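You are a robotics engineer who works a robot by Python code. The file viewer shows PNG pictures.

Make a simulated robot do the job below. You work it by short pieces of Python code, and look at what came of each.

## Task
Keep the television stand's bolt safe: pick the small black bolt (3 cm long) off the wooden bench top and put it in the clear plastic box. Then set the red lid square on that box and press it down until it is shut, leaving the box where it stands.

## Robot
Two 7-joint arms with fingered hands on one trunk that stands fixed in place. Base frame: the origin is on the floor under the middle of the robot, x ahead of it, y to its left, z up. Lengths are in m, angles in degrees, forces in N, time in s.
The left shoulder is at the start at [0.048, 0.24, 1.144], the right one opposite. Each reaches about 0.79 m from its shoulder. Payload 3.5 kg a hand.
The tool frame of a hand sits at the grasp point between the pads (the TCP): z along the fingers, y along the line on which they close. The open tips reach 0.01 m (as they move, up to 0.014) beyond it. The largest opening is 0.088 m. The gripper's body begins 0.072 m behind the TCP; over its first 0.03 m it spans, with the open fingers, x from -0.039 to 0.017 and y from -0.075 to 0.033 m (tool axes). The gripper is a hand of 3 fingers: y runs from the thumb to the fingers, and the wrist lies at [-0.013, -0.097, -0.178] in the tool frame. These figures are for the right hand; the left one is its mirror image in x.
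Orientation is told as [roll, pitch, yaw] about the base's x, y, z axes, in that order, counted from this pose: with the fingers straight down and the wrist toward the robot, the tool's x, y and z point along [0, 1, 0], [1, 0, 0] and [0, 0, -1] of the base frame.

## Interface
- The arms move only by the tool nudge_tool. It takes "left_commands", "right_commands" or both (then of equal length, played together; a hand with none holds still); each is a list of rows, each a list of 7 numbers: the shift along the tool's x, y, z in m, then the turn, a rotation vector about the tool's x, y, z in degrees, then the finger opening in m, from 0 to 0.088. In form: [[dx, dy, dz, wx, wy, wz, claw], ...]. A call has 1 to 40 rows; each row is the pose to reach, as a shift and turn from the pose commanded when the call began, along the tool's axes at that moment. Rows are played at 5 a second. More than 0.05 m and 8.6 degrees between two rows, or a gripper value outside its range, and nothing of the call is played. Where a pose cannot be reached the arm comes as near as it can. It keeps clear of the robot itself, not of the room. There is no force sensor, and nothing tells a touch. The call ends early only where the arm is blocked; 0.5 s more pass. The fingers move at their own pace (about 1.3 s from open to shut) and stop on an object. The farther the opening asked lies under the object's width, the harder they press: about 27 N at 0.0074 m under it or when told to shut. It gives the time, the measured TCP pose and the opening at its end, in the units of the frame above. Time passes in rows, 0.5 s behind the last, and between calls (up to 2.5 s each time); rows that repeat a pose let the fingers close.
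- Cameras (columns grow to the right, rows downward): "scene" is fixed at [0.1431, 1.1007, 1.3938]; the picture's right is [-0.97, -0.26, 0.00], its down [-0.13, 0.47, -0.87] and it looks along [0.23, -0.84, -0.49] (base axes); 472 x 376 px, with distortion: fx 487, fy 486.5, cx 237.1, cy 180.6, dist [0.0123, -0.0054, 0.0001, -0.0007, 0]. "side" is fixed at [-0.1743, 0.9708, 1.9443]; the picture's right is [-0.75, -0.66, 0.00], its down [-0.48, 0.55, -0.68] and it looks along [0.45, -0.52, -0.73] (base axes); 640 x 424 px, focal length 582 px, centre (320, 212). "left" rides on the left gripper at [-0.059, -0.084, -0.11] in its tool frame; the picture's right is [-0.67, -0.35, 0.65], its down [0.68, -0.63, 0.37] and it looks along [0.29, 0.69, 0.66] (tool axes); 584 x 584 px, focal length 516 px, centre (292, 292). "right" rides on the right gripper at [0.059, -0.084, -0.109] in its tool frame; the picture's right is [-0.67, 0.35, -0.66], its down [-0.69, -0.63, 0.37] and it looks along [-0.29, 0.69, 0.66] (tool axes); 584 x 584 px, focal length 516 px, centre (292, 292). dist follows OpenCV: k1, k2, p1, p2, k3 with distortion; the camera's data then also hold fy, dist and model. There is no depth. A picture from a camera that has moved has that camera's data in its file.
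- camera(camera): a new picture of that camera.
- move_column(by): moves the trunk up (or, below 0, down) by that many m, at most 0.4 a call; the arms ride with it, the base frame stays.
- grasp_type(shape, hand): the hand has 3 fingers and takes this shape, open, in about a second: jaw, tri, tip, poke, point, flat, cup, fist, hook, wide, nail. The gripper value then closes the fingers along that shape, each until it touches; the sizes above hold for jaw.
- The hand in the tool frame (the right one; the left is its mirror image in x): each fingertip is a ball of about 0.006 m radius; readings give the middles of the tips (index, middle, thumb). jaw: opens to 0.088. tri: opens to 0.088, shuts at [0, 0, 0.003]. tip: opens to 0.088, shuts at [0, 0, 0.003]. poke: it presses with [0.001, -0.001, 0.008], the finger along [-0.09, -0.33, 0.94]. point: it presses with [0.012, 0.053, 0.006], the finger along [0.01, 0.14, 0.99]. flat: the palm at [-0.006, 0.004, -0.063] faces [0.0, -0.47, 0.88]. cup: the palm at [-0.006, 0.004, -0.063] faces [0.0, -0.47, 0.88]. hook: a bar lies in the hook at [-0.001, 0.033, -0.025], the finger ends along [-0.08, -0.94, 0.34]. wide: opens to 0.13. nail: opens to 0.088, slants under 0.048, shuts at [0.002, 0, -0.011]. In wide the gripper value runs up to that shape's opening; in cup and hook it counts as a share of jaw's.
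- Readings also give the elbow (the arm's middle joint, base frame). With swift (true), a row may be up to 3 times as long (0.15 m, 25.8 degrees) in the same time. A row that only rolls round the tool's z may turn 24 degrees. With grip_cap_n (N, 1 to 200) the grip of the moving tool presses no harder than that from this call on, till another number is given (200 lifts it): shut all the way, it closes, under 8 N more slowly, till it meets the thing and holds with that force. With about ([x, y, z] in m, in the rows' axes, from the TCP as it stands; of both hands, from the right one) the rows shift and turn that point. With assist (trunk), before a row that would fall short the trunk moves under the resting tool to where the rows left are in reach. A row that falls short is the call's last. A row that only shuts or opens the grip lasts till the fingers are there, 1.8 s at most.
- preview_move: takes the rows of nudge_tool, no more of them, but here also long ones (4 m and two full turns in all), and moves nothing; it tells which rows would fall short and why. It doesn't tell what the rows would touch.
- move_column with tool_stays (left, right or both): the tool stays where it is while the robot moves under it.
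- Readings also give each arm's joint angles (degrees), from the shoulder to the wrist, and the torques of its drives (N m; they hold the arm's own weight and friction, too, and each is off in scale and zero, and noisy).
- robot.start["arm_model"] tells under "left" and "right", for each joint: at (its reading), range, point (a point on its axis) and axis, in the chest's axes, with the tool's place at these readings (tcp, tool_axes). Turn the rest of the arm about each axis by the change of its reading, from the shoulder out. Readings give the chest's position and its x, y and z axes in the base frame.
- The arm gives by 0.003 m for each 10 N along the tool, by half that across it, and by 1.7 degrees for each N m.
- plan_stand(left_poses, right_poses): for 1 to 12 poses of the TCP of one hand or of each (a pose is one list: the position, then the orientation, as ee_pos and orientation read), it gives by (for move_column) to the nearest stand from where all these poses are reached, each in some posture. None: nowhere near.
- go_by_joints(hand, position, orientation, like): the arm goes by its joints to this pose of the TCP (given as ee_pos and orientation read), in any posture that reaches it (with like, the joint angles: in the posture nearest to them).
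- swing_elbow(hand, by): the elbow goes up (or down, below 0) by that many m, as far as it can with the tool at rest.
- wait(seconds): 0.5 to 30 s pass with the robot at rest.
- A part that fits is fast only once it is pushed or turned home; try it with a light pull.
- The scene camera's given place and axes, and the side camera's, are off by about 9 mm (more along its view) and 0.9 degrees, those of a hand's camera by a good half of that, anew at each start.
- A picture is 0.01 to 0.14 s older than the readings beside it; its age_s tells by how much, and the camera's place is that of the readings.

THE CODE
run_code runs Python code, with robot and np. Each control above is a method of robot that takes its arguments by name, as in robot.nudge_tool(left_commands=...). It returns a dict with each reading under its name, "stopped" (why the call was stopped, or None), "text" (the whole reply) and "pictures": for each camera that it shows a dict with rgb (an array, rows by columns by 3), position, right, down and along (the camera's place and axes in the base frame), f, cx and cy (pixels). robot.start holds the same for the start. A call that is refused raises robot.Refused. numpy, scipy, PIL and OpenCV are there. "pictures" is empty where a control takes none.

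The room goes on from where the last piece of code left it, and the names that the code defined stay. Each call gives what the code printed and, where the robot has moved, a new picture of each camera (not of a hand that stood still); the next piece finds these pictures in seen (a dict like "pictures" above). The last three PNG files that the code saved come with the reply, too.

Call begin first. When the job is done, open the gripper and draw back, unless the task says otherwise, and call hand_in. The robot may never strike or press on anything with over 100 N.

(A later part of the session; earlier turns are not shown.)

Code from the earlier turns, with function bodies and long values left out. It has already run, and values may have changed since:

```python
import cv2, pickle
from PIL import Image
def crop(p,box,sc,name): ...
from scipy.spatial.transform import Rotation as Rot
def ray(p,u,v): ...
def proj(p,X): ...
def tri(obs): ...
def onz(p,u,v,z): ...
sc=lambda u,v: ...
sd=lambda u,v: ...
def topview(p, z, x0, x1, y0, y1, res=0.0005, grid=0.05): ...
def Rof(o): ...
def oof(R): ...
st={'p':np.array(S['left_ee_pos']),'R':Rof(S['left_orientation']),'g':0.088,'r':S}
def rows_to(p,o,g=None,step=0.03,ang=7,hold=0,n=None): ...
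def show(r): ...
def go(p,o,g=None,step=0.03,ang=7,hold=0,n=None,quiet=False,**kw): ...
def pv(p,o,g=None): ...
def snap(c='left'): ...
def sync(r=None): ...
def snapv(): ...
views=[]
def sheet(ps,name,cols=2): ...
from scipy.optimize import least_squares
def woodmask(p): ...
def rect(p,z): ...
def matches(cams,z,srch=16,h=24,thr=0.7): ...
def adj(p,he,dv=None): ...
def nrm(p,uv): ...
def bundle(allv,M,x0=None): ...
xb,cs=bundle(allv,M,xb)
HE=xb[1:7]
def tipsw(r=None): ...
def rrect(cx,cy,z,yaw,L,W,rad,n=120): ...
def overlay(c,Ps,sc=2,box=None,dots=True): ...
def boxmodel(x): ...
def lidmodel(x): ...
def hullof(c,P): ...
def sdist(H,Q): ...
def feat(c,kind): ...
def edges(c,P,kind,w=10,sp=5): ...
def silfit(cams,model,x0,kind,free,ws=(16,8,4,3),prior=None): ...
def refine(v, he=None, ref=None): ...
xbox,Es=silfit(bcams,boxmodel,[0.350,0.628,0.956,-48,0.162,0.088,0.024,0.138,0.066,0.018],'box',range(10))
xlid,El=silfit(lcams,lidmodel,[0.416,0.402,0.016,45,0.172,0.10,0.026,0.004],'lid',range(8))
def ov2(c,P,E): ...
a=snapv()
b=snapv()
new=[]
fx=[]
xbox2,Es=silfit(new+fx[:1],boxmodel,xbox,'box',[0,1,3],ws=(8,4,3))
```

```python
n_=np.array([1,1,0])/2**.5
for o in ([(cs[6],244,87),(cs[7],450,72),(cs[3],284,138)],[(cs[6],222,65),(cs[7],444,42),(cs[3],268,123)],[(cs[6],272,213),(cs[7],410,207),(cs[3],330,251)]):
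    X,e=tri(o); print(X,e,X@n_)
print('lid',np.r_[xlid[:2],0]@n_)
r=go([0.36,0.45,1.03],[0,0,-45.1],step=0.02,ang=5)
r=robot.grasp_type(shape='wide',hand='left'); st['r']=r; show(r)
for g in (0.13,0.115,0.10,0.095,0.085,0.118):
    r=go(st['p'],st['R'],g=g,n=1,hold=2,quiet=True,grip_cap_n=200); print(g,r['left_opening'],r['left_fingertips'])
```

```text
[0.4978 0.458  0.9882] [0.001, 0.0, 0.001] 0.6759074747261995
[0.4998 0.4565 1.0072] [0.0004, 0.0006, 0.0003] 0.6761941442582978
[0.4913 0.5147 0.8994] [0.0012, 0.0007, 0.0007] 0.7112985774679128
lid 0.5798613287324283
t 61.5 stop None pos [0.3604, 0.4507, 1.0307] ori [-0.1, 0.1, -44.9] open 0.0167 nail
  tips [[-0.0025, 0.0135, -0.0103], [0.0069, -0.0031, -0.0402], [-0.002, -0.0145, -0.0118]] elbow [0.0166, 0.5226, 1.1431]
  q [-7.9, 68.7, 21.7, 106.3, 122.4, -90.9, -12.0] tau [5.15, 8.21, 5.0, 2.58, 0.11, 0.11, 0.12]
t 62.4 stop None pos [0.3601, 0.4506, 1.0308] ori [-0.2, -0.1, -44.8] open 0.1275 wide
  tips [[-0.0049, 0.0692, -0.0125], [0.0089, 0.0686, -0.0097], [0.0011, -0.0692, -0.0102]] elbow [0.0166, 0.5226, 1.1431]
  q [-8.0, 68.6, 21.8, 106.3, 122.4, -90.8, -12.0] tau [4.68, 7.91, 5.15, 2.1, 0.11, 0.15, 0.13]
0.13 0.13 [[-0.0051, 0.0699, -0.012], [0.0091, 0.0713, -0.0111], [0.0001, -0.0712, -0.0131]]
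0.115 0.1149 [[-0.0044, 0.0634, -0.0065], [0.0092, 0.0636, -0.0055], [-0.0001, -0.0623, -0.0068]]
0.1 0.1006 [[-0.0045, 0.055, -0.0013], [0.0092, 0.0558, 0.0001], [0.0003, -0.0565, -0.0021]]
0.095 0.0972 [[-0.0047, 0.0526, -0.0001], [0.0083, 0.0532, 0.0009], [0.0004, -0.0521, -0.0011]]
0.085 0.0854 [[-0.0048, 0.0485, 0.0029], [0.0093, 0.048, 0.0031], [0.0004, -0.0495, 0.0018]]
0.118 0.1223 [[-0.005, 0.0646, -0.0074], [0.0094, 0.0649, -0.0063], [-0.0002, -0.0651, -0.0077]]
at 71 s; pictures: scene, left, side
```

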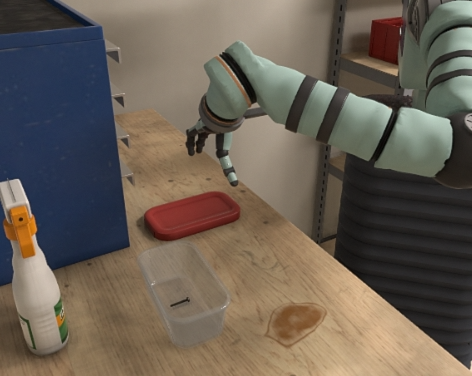

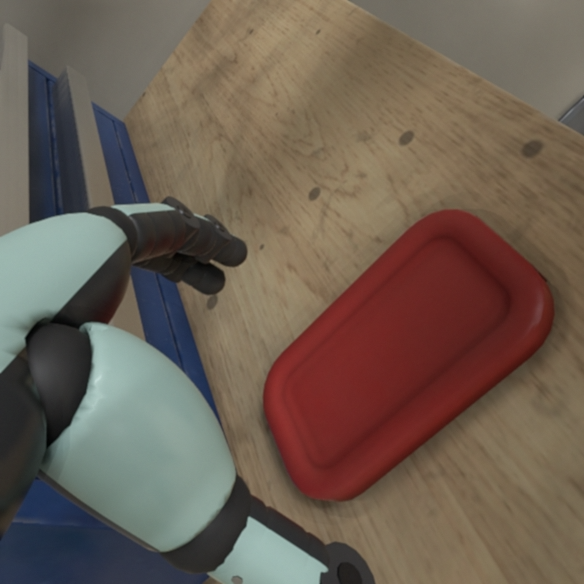

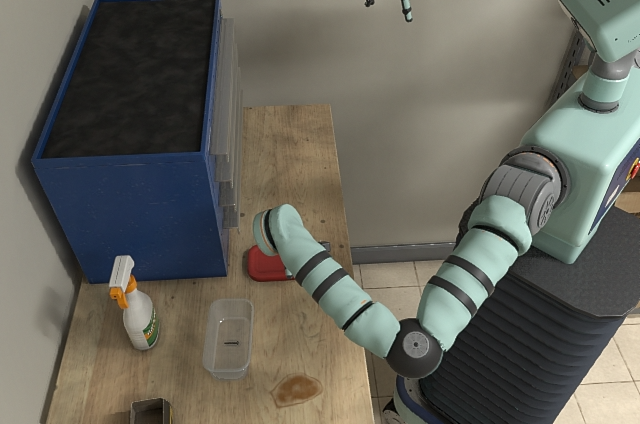

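```python
sync()
LP=np.array([xlid[0]-0.0007,xlid[1]-0.0007])
r=go([*LP,1.0],[0,0,-45.1],step=0.015); a=refine(snapv())
r=go([*LP,0.93],[0,0,-45.1],step=0.012,hold=2); b=refine(snapv())
x2,Es=silfit([a,b],lidmodel,xlid,'lid',[0,1,3],ws=(8,4,3))
print(tipsw())
```

```text
t 72.3 stop None pos [0.4181, 0.4003, 1.0001] ori [0.1, -0.1, -45.3] open 0.1223 wide
  tips [[-0.005, 0.0646, -0.0074], [0.0094, 0.0649, -0.0063], [-0.0002, -0.0651, -0.0077]] elbow [0.0789, 0.5109, 1.114]
  q [7.8, 63.9, 5.3, 103.4, 111.7, -87.5, -7.7] tau [7.68, 7.32, 4.86, 2.85, -0.02, 0.19, 0.13]
refine 653 [ 0.8991  0.5643  0.4636 -0.7902 -0.8575  0.3699] 0.11
t 74.2 stop None pos [0.4162, 0.4012, 0.929] ori [0.2, -0.3, -45.5] open 0.1223 wide
  tips [[-0.005, 0.0646, -0.0074], [0.0094, 0.0649, -0.0063], [-0.0002, -0.0651, -0.0077]] elbow [0.0718, 0.4878, 1.0779]
  q [5.5, 55.4, 3.1, 98.7, 103.5, -83.6, -16.3] tau [8.4, 6.93, 4.58, 3.27, 0.04, 0.1, 0.21]
refine 458 [-0.0836  1.4026  0.1069 -0.6396 -1.4055 -0.1839] 0.14
[ 0.418   0.402   0.0155 44.888   0.1687  0.0963  0.0294  0.0011] [(86, 0.12), (101, 0.12)]
[[0.4579 0.3516 0.9367]
 [0.4684 0.3615 0.9357]
 [0.3704 0.4475 0.9364]]
at 74 s; pictures: scene, left, side
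```

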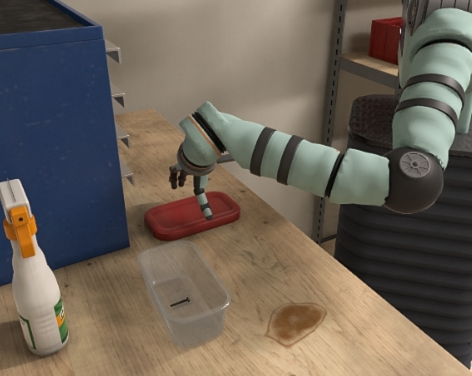

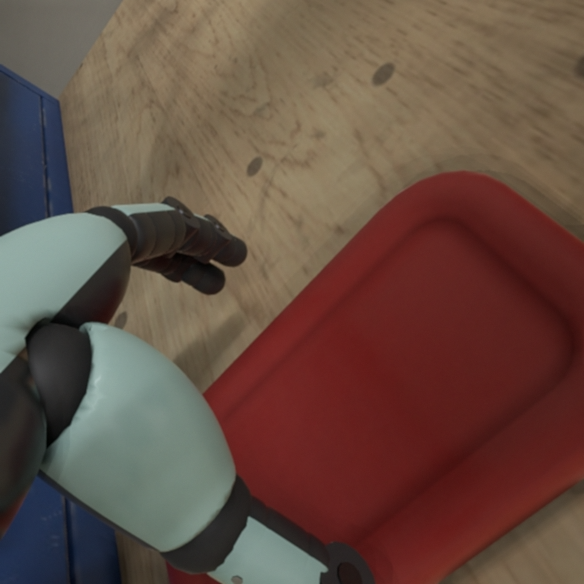

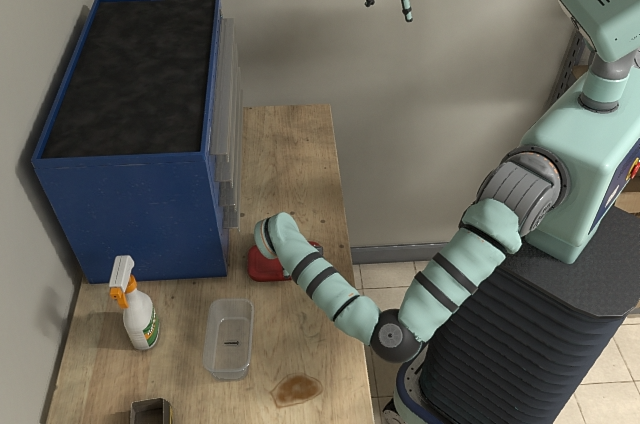

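```python
r=go([LP[0]+0.0003,LP[1]-0.0003,0.9082],[0,0,-44.9],g=0.11,step=0.005,hold=2); print(tipsw()); a=snapv()
r=go(st['p'],st['R'],g=0.08,n=1,hold=6,grip_cap_n=10); print(tipsw()); b=snapv()
sheet([a,b],'a.png')
crop(snap('scene'),(110,130,290,270),5,'b.png')
```

```text
t 75.6 stop None pos [0.4173, 0.3998, 0.9092] ori [0.1, -0.2, -45.2] open 0.1097 wide
  tips [[-0.0048, 0.0606, -0.0039], [0.0088, 0.0601, -0.0029], [0.0005, -0.0618, -0.0044]] elbow [0.067, 0.4838, 1.0685]
  q [5.2, 53.1, 2.1, 96.6, 101.3, -82.0, -19.1] tau [7.15, 7.55, 4.67, 4.05, 0.09, 0.12, 0.17]
[[0.4566 0.3534 0.9133]
 [0.4659 0.3634 0.9123]
 [0.3741 0.444  0.9134]]
t 77.8 stop None pos [0.4171, 0.4007, 0.9104] ori [0.3, -0.3, -45.5] open 0.0944 wide
  tips [[-0.0052, 0.0527, -0.0001], [0.0096, 0.052, 0.0016], [0.0, -0.0538, -0.001]] elbow [0.0684, 0.4813, 1.0667]
  q [5.2, 53.2, 2.2, 96.7, 101.4, -82.0, -19.2] tau [6.51, 6.85, 3.72, 3.09, -0.16, -0.12, 0.16]
[[0.4503 0.3595 0.9107]
 [0.4604 0.3703 0.9091]
 [0.3794 0.4391 0.9111]]
at 78 s; pictures: scene, left, side, a.png, b.png
```

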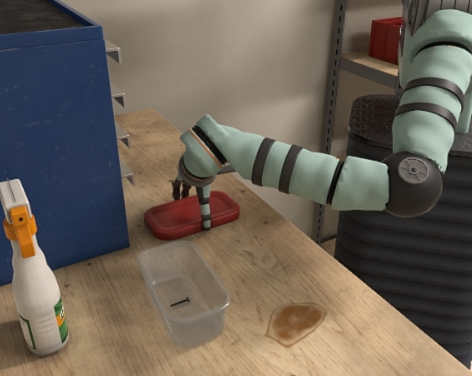

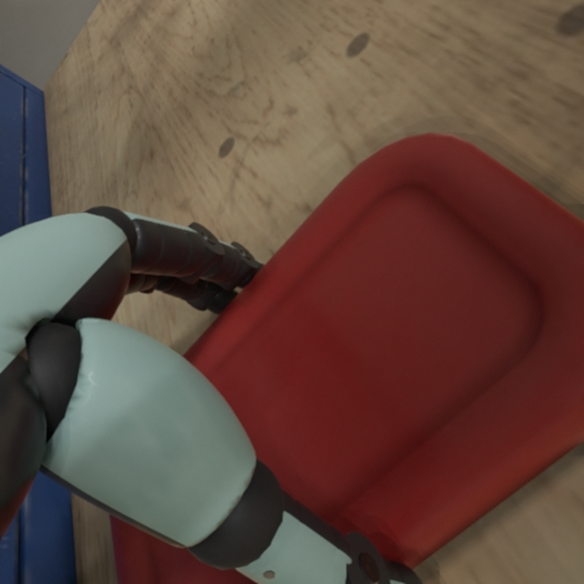

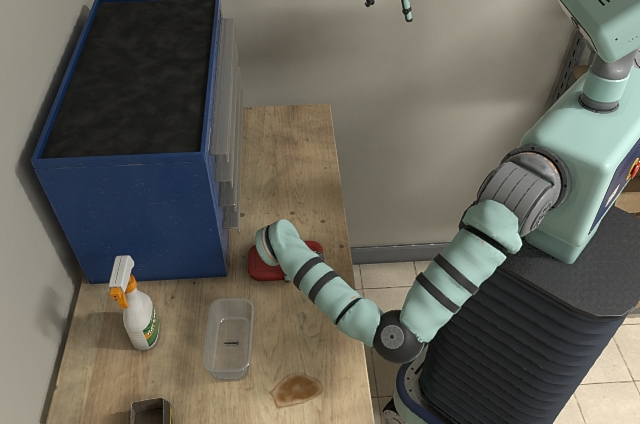

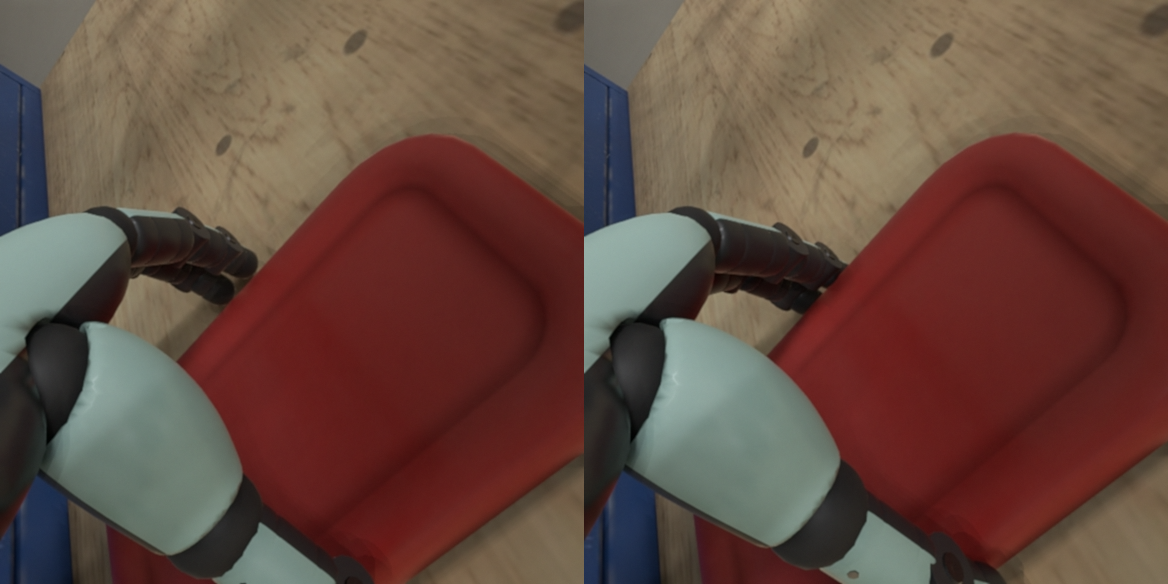

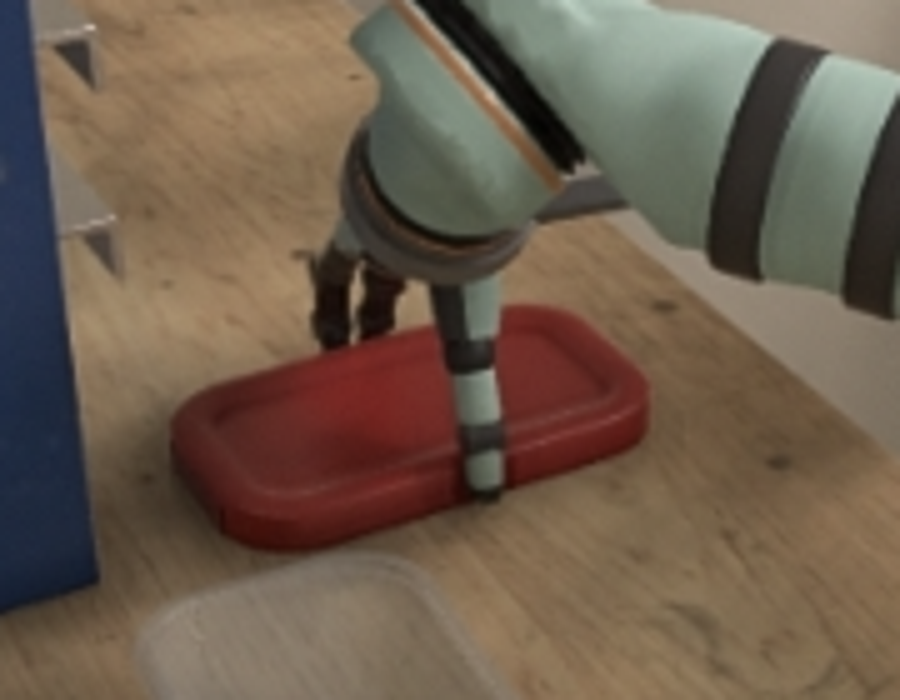

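```python
r=go(st['p'],st['R'],g=0.106,n=1,hold=2)
r=go(st['p']+[0,0,-0.0025],st['R'],n=1,hold=1); print(tipsw())
r=go(st['p'],st['R'],g=0.08,n=1,hold=5,grip_cap_n=10); print(tipsw()); a=snapv()
r=go(st['p']+[0,0,0.012],st['R'],step=0.004,hold=2); print(tipsw()); b=snapv()
sheet([a,b],'a.png')
crop(snap('scene'),(110,130,290,270),5,'b.png')
```

```text
t 79.4 stop None pos [0.417, 0.3999, 0.9082] ori [0.2, -0.2, -45.2] open 0.1062 wide
  tips [[-0.0052, 0.0588, -0.0029], [0.0092, 0.0589, -0.0017], [-0.0001, -0.059, -0.0049]] elbow [0.0702, 0.4819, 1.065]
  q [5.2, 53.1, 2.1, 96.7, 101.3, -82.0, -19.1] tau [7.6, 7.19, 4.57, 3.92, 0.04, 0.15, 0.15]
t 80.0 stop None pos [0.4174, 0.3994, 0.9055] ori [0.2, -0.2, -45.2] open 0.1063 wide
  tips [[-0.0052, 0.0588, -0.0029], [0.0092, 0.0589, -0.0017], [-0.0001, -0.059, -0.0049]] elbow [0.0691, 0.4808, 1.067]
  q [5.3, 52.9, 2.0, 96.3, 101.1, -81.9, -19.6] tau [8.45, 6.72, 4.55, 3.71, 0.01, 0.19, 0.19]
[[0.4551 0.354  0.9086]
 [0.4654 0.3641 0.9074]
 [0.3757 0.4412 0.9102]]
t 81.7 stop None pos [0.4172, 0.3981, 0.9074] ori [0.2, -0.7, -45.4] open 0.097 wide
  tips [[-0.0049, 0.0544, -0.0002], [0.0091, 0.0541, -0.0006], [0.0001, -0.0569, -0.0018]] elbow [0.0691, 0.4808, 1.067]
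  q [5.2, 52.8, 2.3, 96.3, 101.5, -81.7, -19.8] tau [4.73, 6.98, 3.11, 2.25, -0.53, -0.55, 0.14]
[[0.4519 0.3559 0.9082]
 [0.4617 0.366  0.9087]
 [0.3773 0.4387 0.9085]]
t 83.0 stop None pos [0.4161, 0.4007, 0.9187] ori [0.3, -0.3, -45.5] open 0.0948 wide
  tips [[-0.0056, 0.0526, 0.001], [0.0086, 0.0528, 0.001], [-0.0001, -0.0536, -0.0011]] elbow [0.0687, 0.4854, 1.071]
  q [5.2, 54.4, 2.4, 97.7, 102.4, -82.5, -17.9] tau [7.18, 6.76, 4.52, 3.15, -0.05, 0.06, 0.14]
[[0.449  0.3593 0.9179]
 [0.4592 0.3691 0.918 ]
 [0.3785 0.4389 0.9195]]
at 83 s; pictures: scene, left, side, a.png, b.png
```

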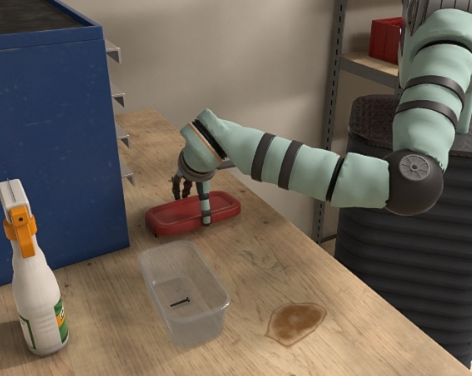

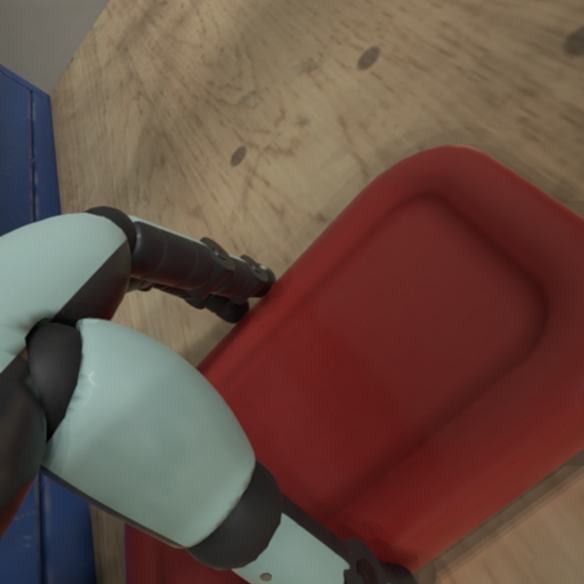

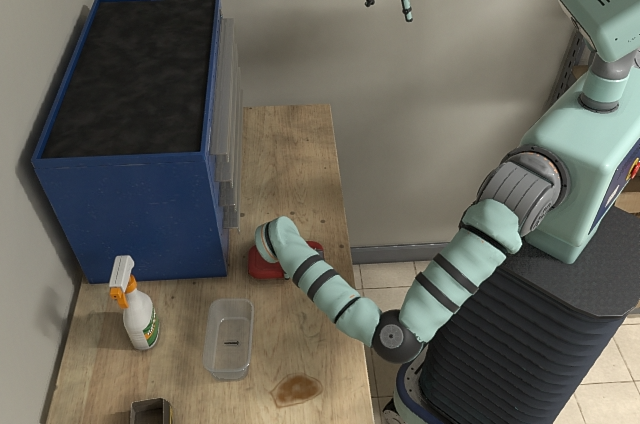

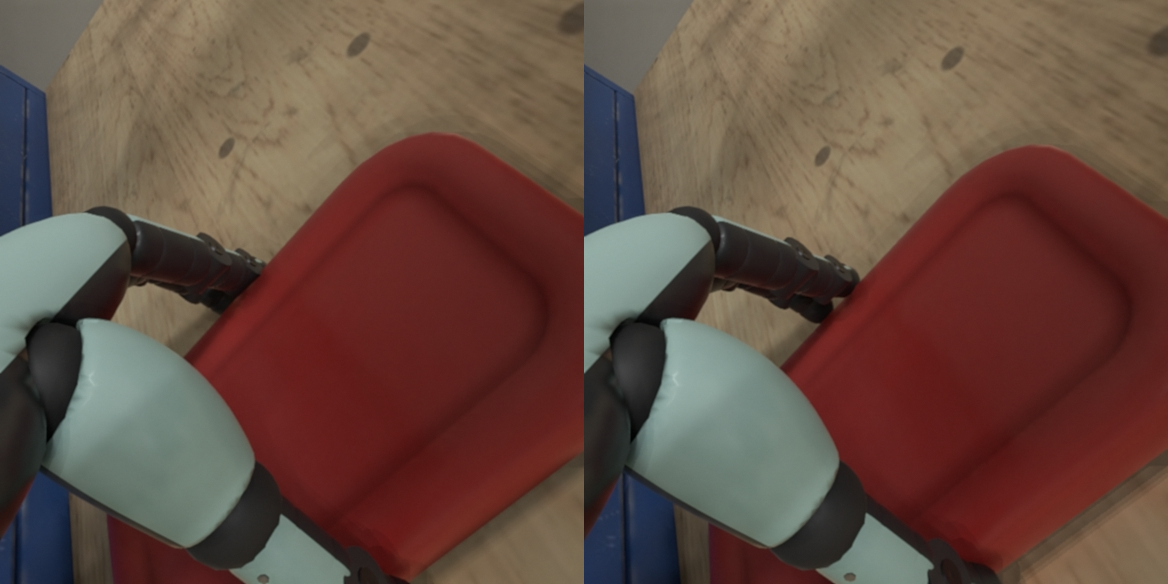

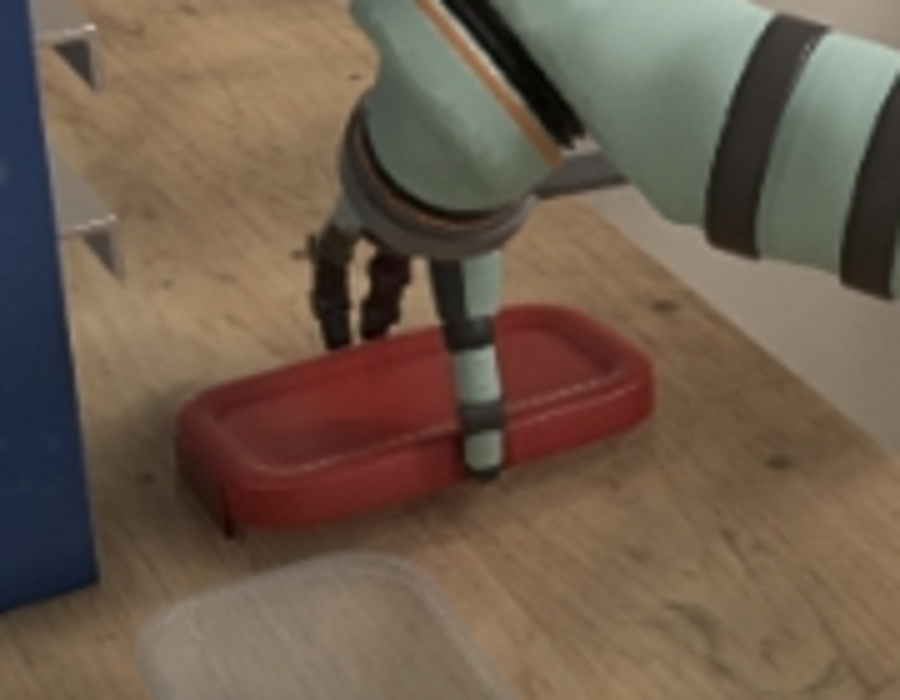

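```python
def lidlocal(sh):
    L,W,rad,h,e=sh
    out=[rrect(0,0,-h,0,L,W,rad)[0]]
    for t in np.linspace(0,np.pi/2,4):
        d=e*(1-np.cos(t)); out.append(rrect(0,0,-e+e*np.sin(t),0,L-2*d,W-2*d,rad-d)[0])
    return np.vstack(out)
def lid6(x):
    # x: top centre xyz, rx, ry (deg, +10 offset), yaw, L,W,rad,h,e
    Rm=Rot.from_euler('ZYX',[x[5],x[4]-10,x[3]-10],degrees=True).as_matrix()
    return lidlocal(x[6:11])@Rm.T+x[:3]
def fixed():
    out=[]
    for k,n in ((11,'scene'),(12,'side')):
        q=dict(cs[k]); q['rgb']=snap(n)['rgb']; out.append(q)
    return out
cur=[refine(views[-1])]+fixed()
x6=np.array([0.417,0.401,0.921,6,10,44.9,0.1687,0.0963,0.0294,0.0155,0.0011])
x6,Es=silfit(cur,lid6,x6,'lid',[0,1,2,3,4,5,9],ws=(16,10,6,4))
def ovz(c,P,E,box,sc):
    im=np.ascontiguousarray(cv2.resize(c['rgb'],None,fx=sc,fy=sc,interpolation=cv2.INTER_CUBIC))
    cv2.polylines(im,[np.round(((hullof(c,P)+.5)*sc-.5)*16).astype(np.int32)],True,(0,255,0),1,cv2.LINE_AA,4)
    for u,w in (E+.5)*sc-.5: cv2.circle(im,(int(round(u)),int(round(w))),2,(255,0,255),-1)
    return im[box[1]*sc:box[3]*sc,box[0]*sc:box[2]*sc]
Image.fromarray(ovz(cur[0],lid6(x6),Es[0],(0,0,584,584),2)).save('a.png')
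Image.fromarray(ovz(cur[1],lid6(x6),Es[1],(130,160,260,260),8)).save('b.png')
```

```text
refine 492 [-0.0981  0.543   0.0107 -0.9879 -0.8956 -0.3872] 0.14
[ 0.4169  0.4009  0.9209 15.3551  9.6694 44.8653  0.1687  0.0963  0.0294  0.0144  0.0011] [(131, 0.24), (54, 0.25), (24, 0.25)]
at 83 s; pictures: a.png, b.png
```

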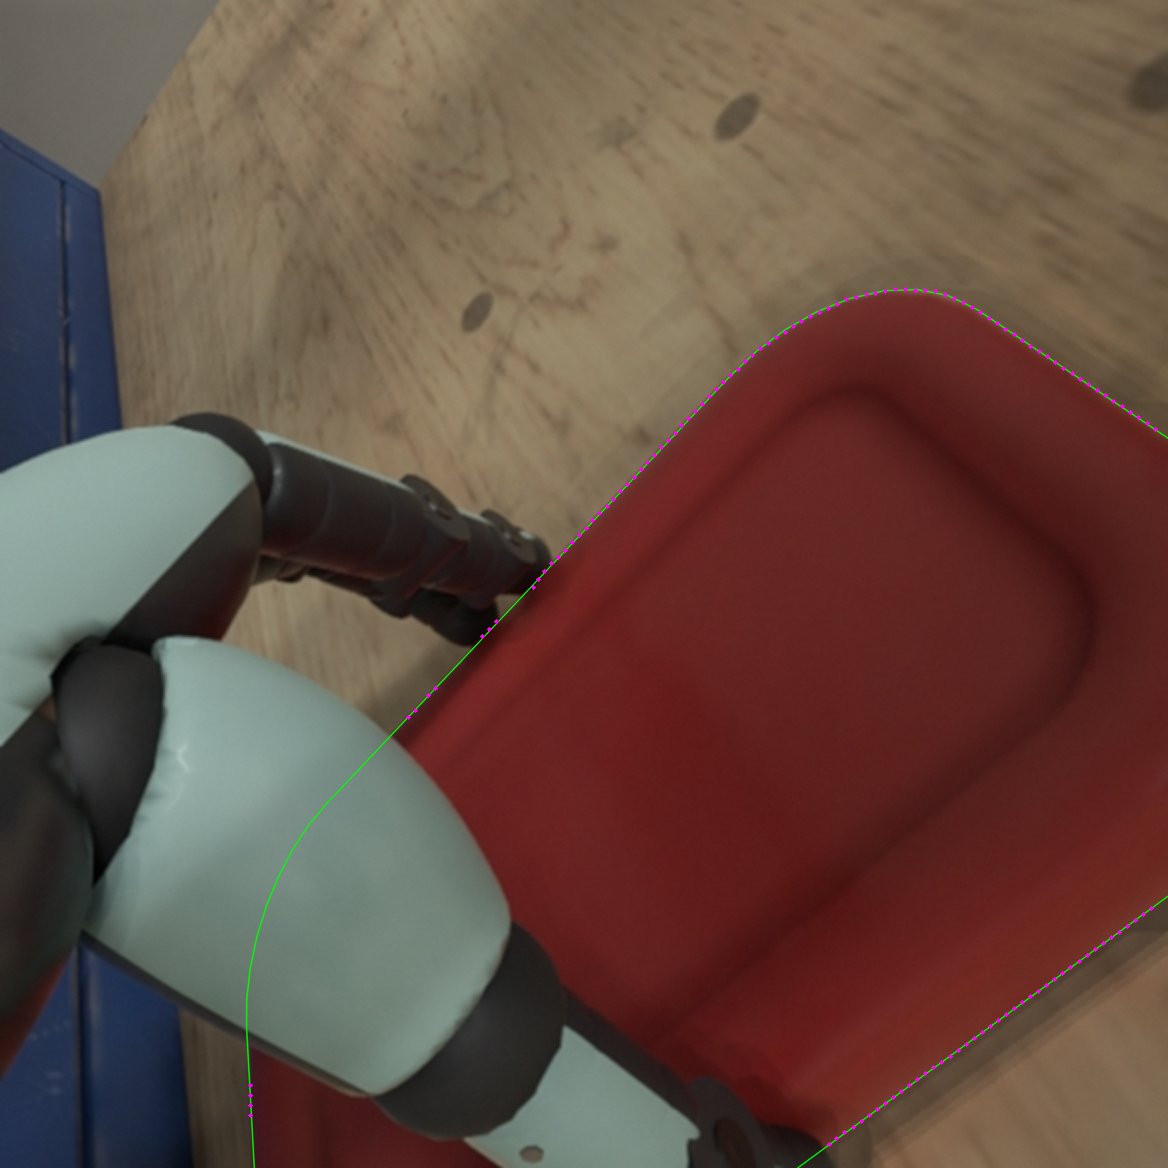

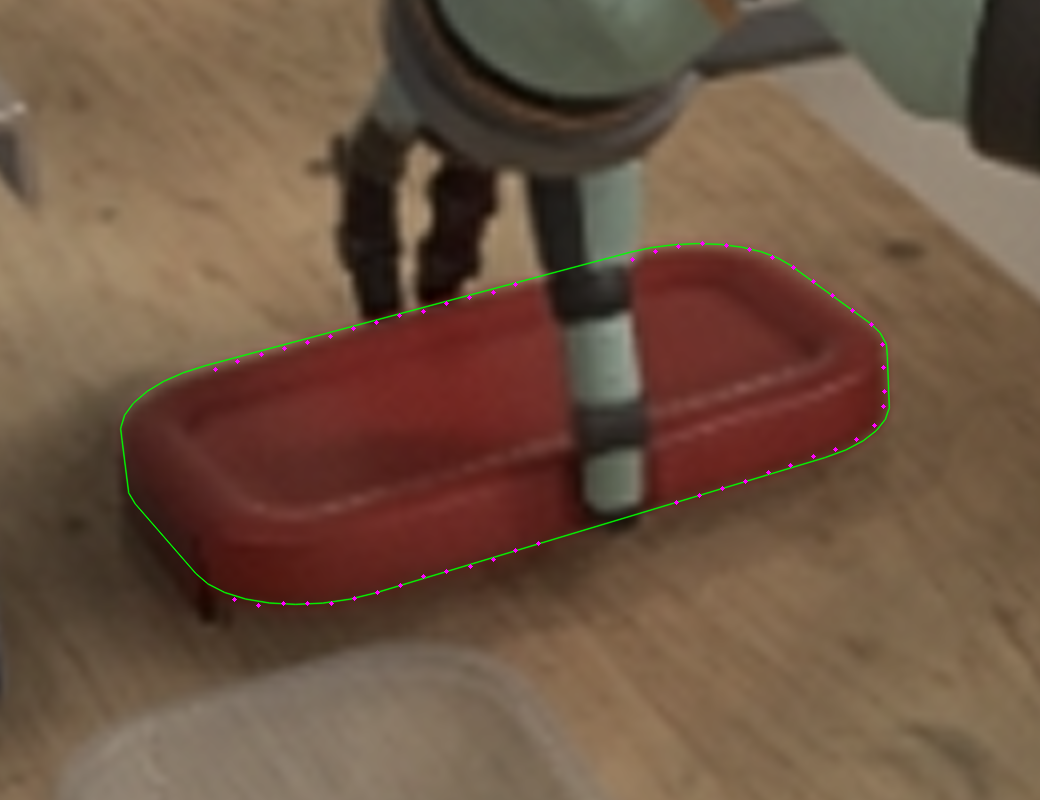

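```python
print(st['p'])
r=go(st['p']+[0,0,-0.004],st['R'],step=0.002,hold=1)
r=go(st['p']+[0,0,-0.003],st['R'],step=0.002,hold=1)
r=go(st['p'],st['R'],g=0.108,n=1,hold=4); print(tipsw())
cur=[refine(snapv())]+fixed()
x6=np.array([0.417,0.401,0.915,10,10,44.9,0.1687,0.0963,0.0294,0.0150,0.0011])
x6,Es=silfit(cur,lid6,x6,'lid',[0,1,2,3,4,5,9],ws=(16,10,6,4))
Image.fromarray(ovz(cur[1],lid6(x6),Es[1],(130,160,260,260),8)).save('b.png')
```

```text
[0.4175 0.4012 0.9177]
t 84.1 stop None pos [0.418, 0.4, 0.9174] ori [0.1, -0.7, -45.4] open 0.0943 wide
  tips [[-0.0056, 0.0526, 0.001], [0.0086, 0.0528, 0.001], [-0.0001, -0.0536, -0.0011]] elbow [0.0671, 0.4834, 1.0687]
  q [5.4, 53.9, 2.4, 97.0, 102.4, -82.1, -18.8] tau [5.14, 6.55, 3.17, 2.13, -0.36, -0.24, 0.09]
t 84.9 stop None pos [0.4177, 0.4007, 0.9153] ori [0.2, -1.1, -45.4] open 0.0943 wide
  tips [[-0.0055, 0.0536, 0.0006], [0.0086, 0.0528, 0.001], [-0.0001, -0.0536, -0.0011]] elbow [0.0694, 0.4844, 1.0692]
  q [5.2, 53.6, 2.6, 96.7, 102.4, -81.8, -19.4] tau [3.11, 5.69, 2.04, 1.62, -0.65, -0.52, 0.1]
t 87.1 stop None pos [0.4171, 0.4002, 0.9112] ori [0.1, -0.2, -45.4] open 0.109 wide
  tips [[-0.004, 0.06, -0.004], [0.0095, 0.0602, -0.0023], [0.0006, -0.0609, -0.0038]] elbow [0.0694, 0.4844, 1.0692]
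  q [5.3, 53.6, 2.0, 96.7, 101.7, -82.0, -19.0] tau [7.76, 7.12, 4.45, 3.77, 0.06, 0.13, 0.18]
[[0.4564 0.3547 0.9154]
 [0.4661 0.364  0.9137]
 [0.3748 0.444  0.9148]]
refine 463 [-0.0577  0.1706 -0.9688 -0.6483 -1.2     1.4074] 0.15
[ 0.4166  0.4018  0.9155  8.7332  9.812  44.7753  0.1687  0.0963  0.0294  0.0135  0.0011] [(152, 0.25), (53, 0.25), (26, 0.25)]
at 87 s; pictures: scene, left, side, b.png
```

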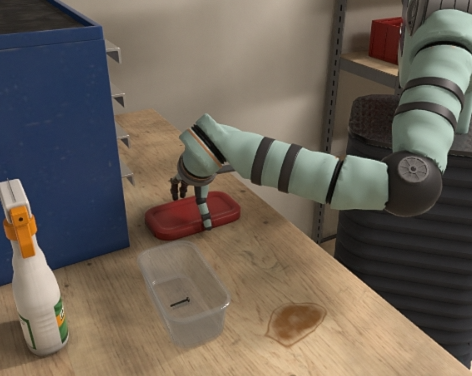

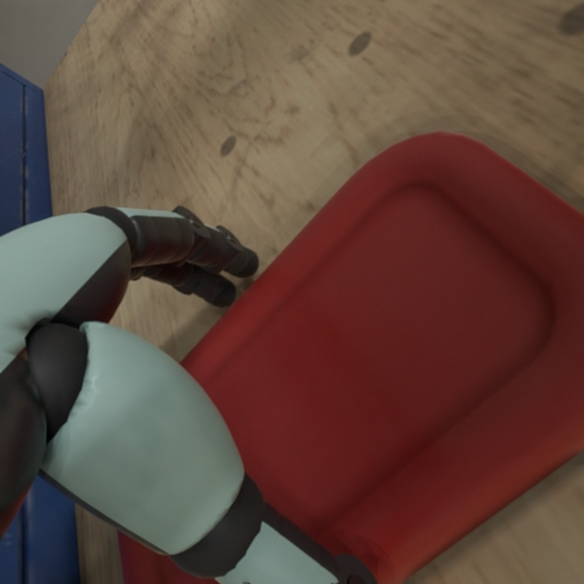

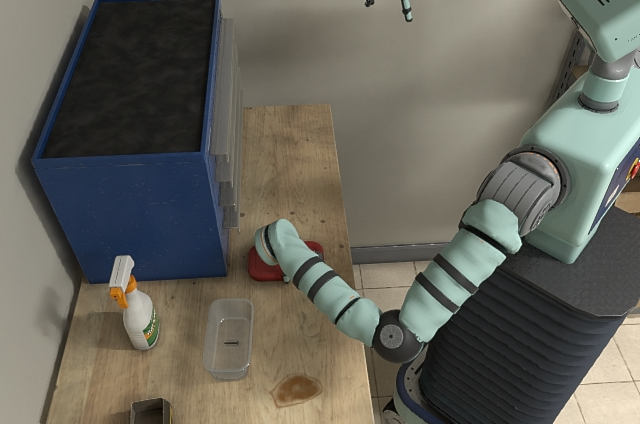

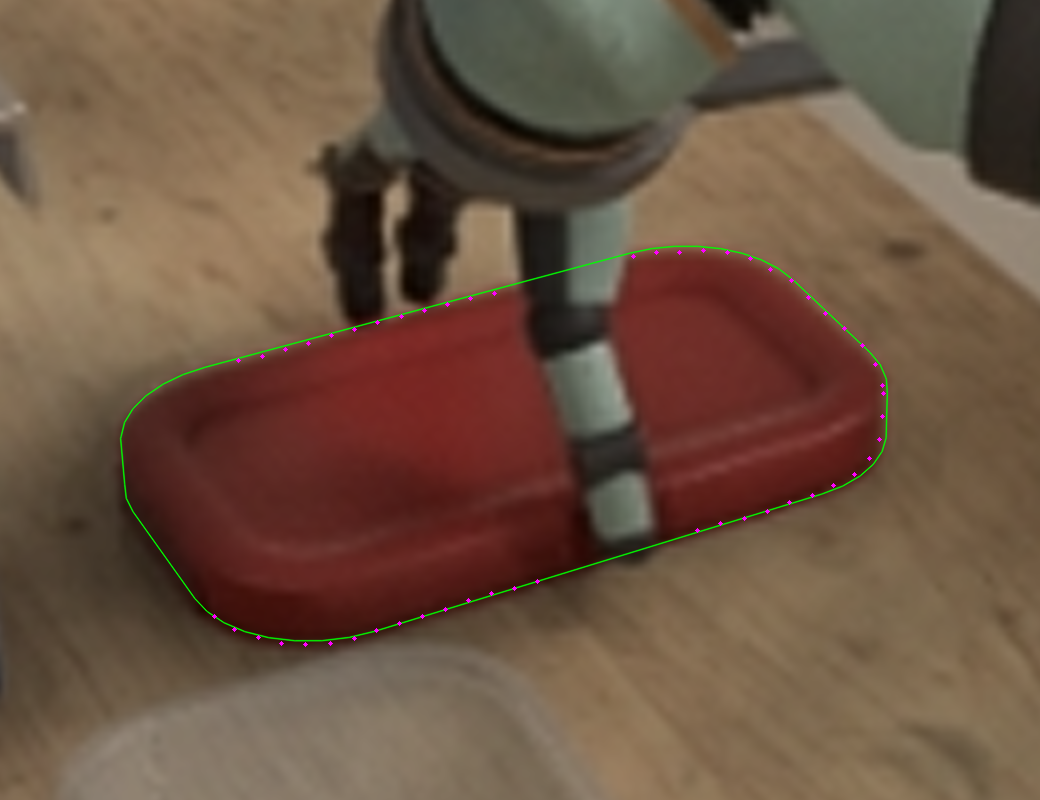

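```python
r=go([0.4163,0.4022,0.9085],[0,0,-44.9],step=0.002,hold=1)
r=go(st['p'],st['R'],g=0.099,n=1,hold=3); print(tipsw())
r=go(st['p'],st['R'],g=0.08,n=1,hold=8,grip_cap_n=10); print(tipsw()); a=snapv()
r=go(st['p']+[0,0,0.002],st['R'],n=2,hold=4); print(tipsw())
r=go(st['p']+[0,0,0.008],st['R'],step=0.002,hold=2); print(tipsw()); b=snapv()
cur=[refine(b)]+fixed()
x6=np.array([0.417,0.402,0.924,10,10,44.9,0.1687,0.0963,0.0294,0.0150,0.0011])
x6,Es=silfit(cur,lid6,x6,'lid',[0,1,2,3,4,5,9],ws=(16,10,6,4))
Image.fromarray(ovz(cur[1],lid6(x6),Es[1],(130,160,260,260),8)).save('b.png')
sheet([a,b],'a.png')
```

```text
t 87.9 stop None pos [0.4151, 0.4009, 0.9082] ori [0.1, -0.2, -45.4] open 0.109 wide
  tips [[-0.004, 0.06, -0.004], [0.0095, 0.0602, -0.0023], [0.0006, -0.0609, -0.0038]] elbow [0.0662, 0.4839, 1.0678]
  q [5.0, 53.5, 2.1, 96.5, 101.7, -81.8, -19.5] tau [7.4, 6.7, 4.59, 3.64, 0.05, 0.18, 0.15]
t 89.6 stop None pos [0.4153, 0.4018, 0.9095] ori [0.2, -0.2, -45.4] open 0.098 wide
  tips [[-0.005, 0.055, -0.001], [0.009, 0.0541, 0.0011], [0.0002, -0.0531, -0.0014]] elbow [0.0662, 0.4839, 1.0678]
  q [5.1, 53.6, 2.1, 96.5, 101.7, -81.9, -19.4] tau [6.55, 6.71, 4.03, 3.36, -0.01, 0.08, 0.14]
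[[0.4504 0.3591 0.9107]
 [0.4597 0.3696 0.9086]
 [0.3782 0.4397 0.9107]]
t 91.7 stop None pos [0.4151, 0.4017, 0.91] ori [0.2, -0.2, -45.4] open 0.0954 wide
  tips [[-0.0053, 0.0537, -0.0007], [0.0097, 0.0535, 0.0028], [0.001, -0.053, -0.0002]] elbow [0.0662, 0.4839, 1.0678]
  q [5.1, 53.6, 2.2, 96.6, 101.8, -81.9, -19.4] tau [6.73, 6.9, 4.12, 3.08, -0.1, -0.04, 0.17]
[[0.449  0.3597 0.9109]
 [0.4596 0.3704 0.9074]
 [0.3786 0.4401 0.91  ]]
t 93.0 stop None pos [0.4173, 0.4012, 0.9102] ori [0.1, -0.1, -45.4] open 0.0953 wide
  tips [[-0.0049, 0.054, 0.0009], [0.0098, 0.0527, 0.0021], [0.001, -0.053, -0.0002]] elbow [0.0686, 0.4823, 1.0678]
  q [5.1, 53.7, 2.1, 96.7, 101.8, -81.9, -19.1] tau [7.9, 7.01, 4.61, 3.7, 0.07, 0.15, 0.16]
[[0.4517 0.3593 0.9094]
 [0.4613 0.3706 0.9082]
 [0.3808 0.4396 0.9103]]
t 94.5 stop None pos [0.4161, 0.402, 0.9166] ori [0.2, 0.0, -45.4] open 0.0961 wide
  tips [[-0.0064, 0.0545, -0.0003], [0.0079, 0.0542, 0.0024], [-0.0008, -0.0514, 0.0004]] elbow [0.0638, 0.4872, 1.071]
  q [5.0, 54.7, 2.4, 97.7, 102.6, -82.2, -18.1] tau [8.4, 7.16, 4.62, 3.6, 0.11, 0.14, 0.18]
[[0.4498 0.3587 0.9169]
 [0.4598 0.369  0.9142]
 [0.3794 0.438  0.9162]]
refine 474 [-0.8587  0.5463 -0.5676  0.4962 -0.7326  1.4825] 0.13
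Traceback (most recent call last):
  File "code21", line 50, in silfit
    s=least_squares(res,x[free],loss='cauchy',f_scale=0.8,x_scale=np.where(np.abs(x[free])>5,0.5,0.001),diff_step=1e-5); x[free]=s.x
  File "code21", line 49, in res
    return np.concatenate([sdist(hullof(c,P),E) for c,E in zip(cams,Es) if len(E)])
                                 ~~~~~~^^^^^
  File "code21", line 13, in hullof
    uv=proj(c,P); idx=cv2.convexHull(uv.astype(np.float32),returnPoints=False)[:,0]; return uv[idx]
  File "code2", line 16, in proj
    return cv2.projectPoints(c,np.zeros(3),np.zeros(3),K,np.array(p.get('dist',np.zeros(5)),float))[0][:,0]
           ~~~~~~~~~~~~~~~~~~~~~~~~~~~~~~~~~~~~~~~~~~~~~~~~~~~~~~~~~~~~~~~~~~~~~~~~~~~~~~~~~~~~~~~~~~~^^^^^
TypeError: 'NoneType' object is not subscriptable
at 95 s; pictures: scene, left, side
```

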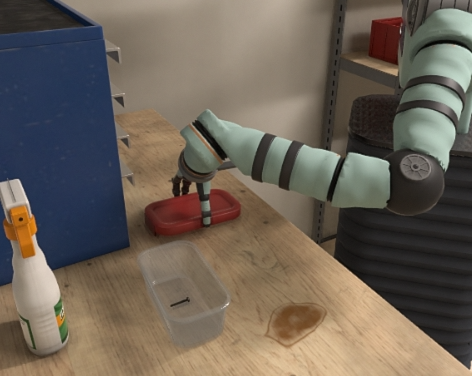

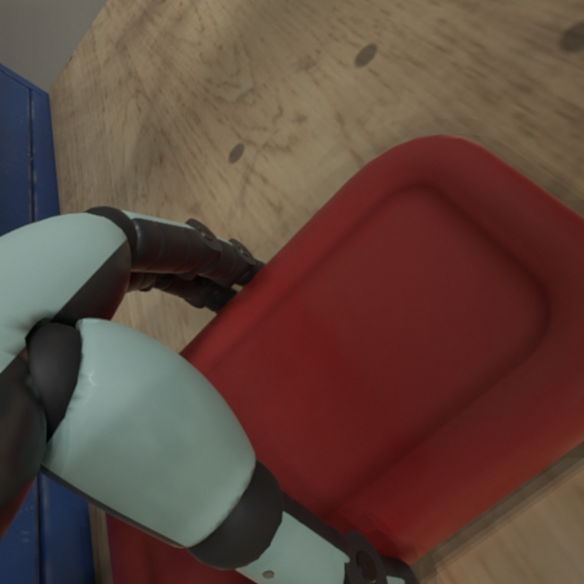

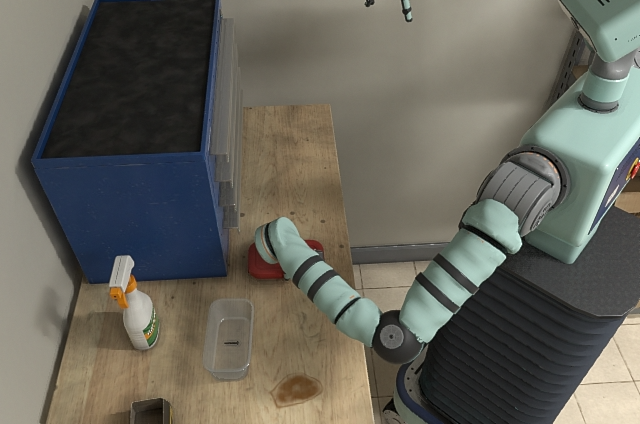

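```python
def silfit(cams,model,x0,kind,free,ws=(16,8,4,3),quiet=False):
    x=np.array(x0,float); free=np.array(free); sc=np.where(np.abs(x[free])>2,0.5,0.001); xs=x[free].copy()
    for w in ws:
        Es=[edges(c,model(x),kind,w if 500<c['f']<520 else max(3,w/3),5 if 500<c['f']<520 else 2) for c in cams]
        def res(y):
            xx=x.copy(); xx[free]=xs+y*sc; P=model(xx)
            e=np.concatenate([sdist(hullof(c,P),E) for c,E in zip(cams,Es) if len(E)])/0.7
            return np.r_[np.sign(e)*np.sqrt(np.log1p(e*e)),y/5]
        def jac(y):
            f=res(y); return np.stack([(res(y+0.02*np.eye(len(y))[k])-f)/0.02 for k in range(len(y))],1)
        s=least_squares(res,(x[free]-xs)/sc,jac=jac,max_nfev=40); x[free]=xs+s.x*sc
    P=model(x)
    if not quiet: print(x,[(len(E),round(float(np.median(np.abs(sdist(hullof(c,P),E)))),2)) for c,E in zip(cams,Es) if len(E)],'sd',np.sqrt(np.diag(np.linalg.inv(s.jac.T@s.jac)))*sc)
    return x,Es
x6=np.array([0.417,0.402,0.922,10,10,44.9,0.1687,0.0963,0.0294,0.0145,0.0011])
x6,Es=silfit(cur,lid6,x6,'lid',[0,1,2,3,4,5,9],ws=(16,10,6,4))
Image.fromarray(ovz(cur[1],lid6(x6),Es[1],(130,160,260,260),8)).save('b.png')
sheet([a,b],'a.png')
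```

```text
[ 0.4162  0.4011  0.9233  9.4521  7.6402 44.6755  0.1687  0.0963  0.0294  0.0149  0.0011] [(148, 0.25), (78, 0.25), (41, 0.25)] sd [0.0001 0.0001 0.0002 0.3215 0.1026 0.0962 0.0005]
at 95 s; pictures: b.png, a.png
```

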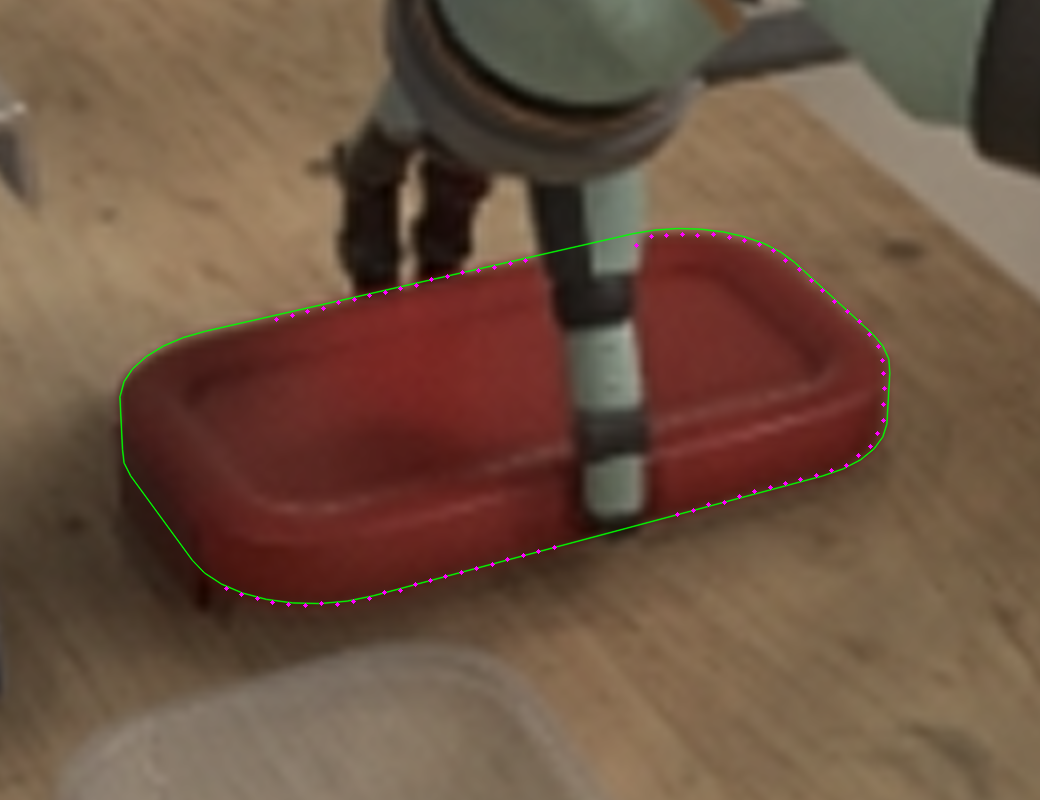

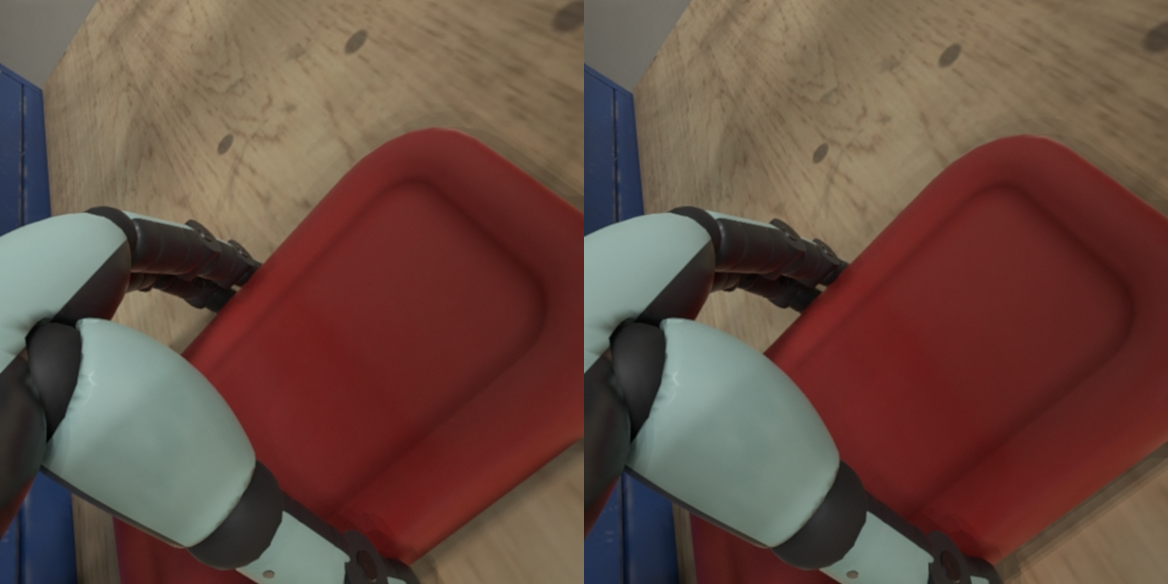

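```python
def lidfit(x0,free=(0,1,2,3,4,5),ws=(14,8,5,4),useside=True):
    v=snapv(); cur=[refine(v)]+fixed()
    if not useside: cur=cur[:2]
    x,Es=silfit(cur,lid6,x0,'lid',list(free),ws=ws)
    return x,cur,Es
def lidT(x):
    T=np.eye(4); T[:3,:3]=Rot.from_euler('ZYX',[x[5],x[4]-10,x[3]-10],degrees=True).as_matrix(); T[:3,3]=x[:3]; return T
def Tx(T,x):
    x=np.array(x); e=Rot.from_matrix(T[:3,:3]).as_euler('ZYX',degrees=True); x[:3]=T[:3,3]; x[3:6]=[e[2]+10,e[1]+10,e[0]]; return x
def camT(c):
    T=np.eye(4); T[:3,:3]=np.stack([c['right'],c['down'],c['along']],1); T[:3,3]=c['position']; return T
def toolT(p,R):
    T=np.eye(4); T[:3,:3]=R; T[:3,3]=p; return T
CL=np.linalg.inv(camT(cur[0]))@lidT(x6)   # lid in camera frame
def predict():
    v=snapv(); views.pop(); return Tx(camT(adj(v,HE))@CL,x6)
r=go(st['p']+[0,0,0.02],st['R'],step=0.004,hold=2); a=snapv()
r=robot.wait(seconds=3); st['r']=r; show(r)
x6,cur,Es=lidfit(predict()); CL2=np.linalg.inv(camT(cur[0]))@lidT(x6)
D=np.linalg.inv(CL)@CL2; print('slip',D[:3,3],Rot.from_matrix(D[:3,:3]).as_rotvec(degrees=True)); CL=CL2
Image.fromarray(ovz(cur[1],lid6(x6),Es[1],(130,150,260,260),8)).save('b.png')
sheet([a,views[-1]],'a.png')
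```

```text
t 96.2 stop None pos [0.4158, 0.4012, 0.9379] ori [0.2, -0.1, -45.4] open 0.0961 wide
  tips [[-0.005, 0.0546, 0.0003], [0.0079, 0.0542, 0.0024], [-0.0008, -0.0514, 0.0004]] elbow [0.0676, 0.4923, 1.0816]
  q [5.3, 56.4, 3.6, 99.7, 104.4, -84.1, -15.2] tau [7.75, 7.45, 4.45, 3.3, 0.11, 0.14, 0.12]
t 99.2 stop None pos [0.4159, 0.4012, 0.9378] ori [0.2, -0.1, -45.4] open 0.0961 wide
  tips [[-0.0051, 0.0535, -0.0015], [0.0097, 0.0535, 0.0018], [-0.0008, -0.0514, 0.0004]] elbow [0.0676, 0.4923, 1.0816]
  q [5.3, 56.4, 3.6, 99.6, 104.4, -84.1, -15.2] tau [8.09, 7.34, 4.76, 3.56, 0.1, 0.17, 0.19]
refine 472 [-0.1779 -0.1483 -1.1468 -0.3889  0.4779  1.5873] 0.16
[ 0.4161  0.4007  0.9437  9.4337  7.8896 44.9812  0.1687  0.0963  0.0294  0.0149  0.0011] [(156, 0.24), (62, 0.25), (38, 0.25)] sd [0.0001 0.0001 0.0001 0.1543 0.0885 0.0838]
slip [ 0. -0.  0.] [-0.0183  0.2243  0.3029]
at 99 s; pictures: scene, left, side, b.png, a.png
```

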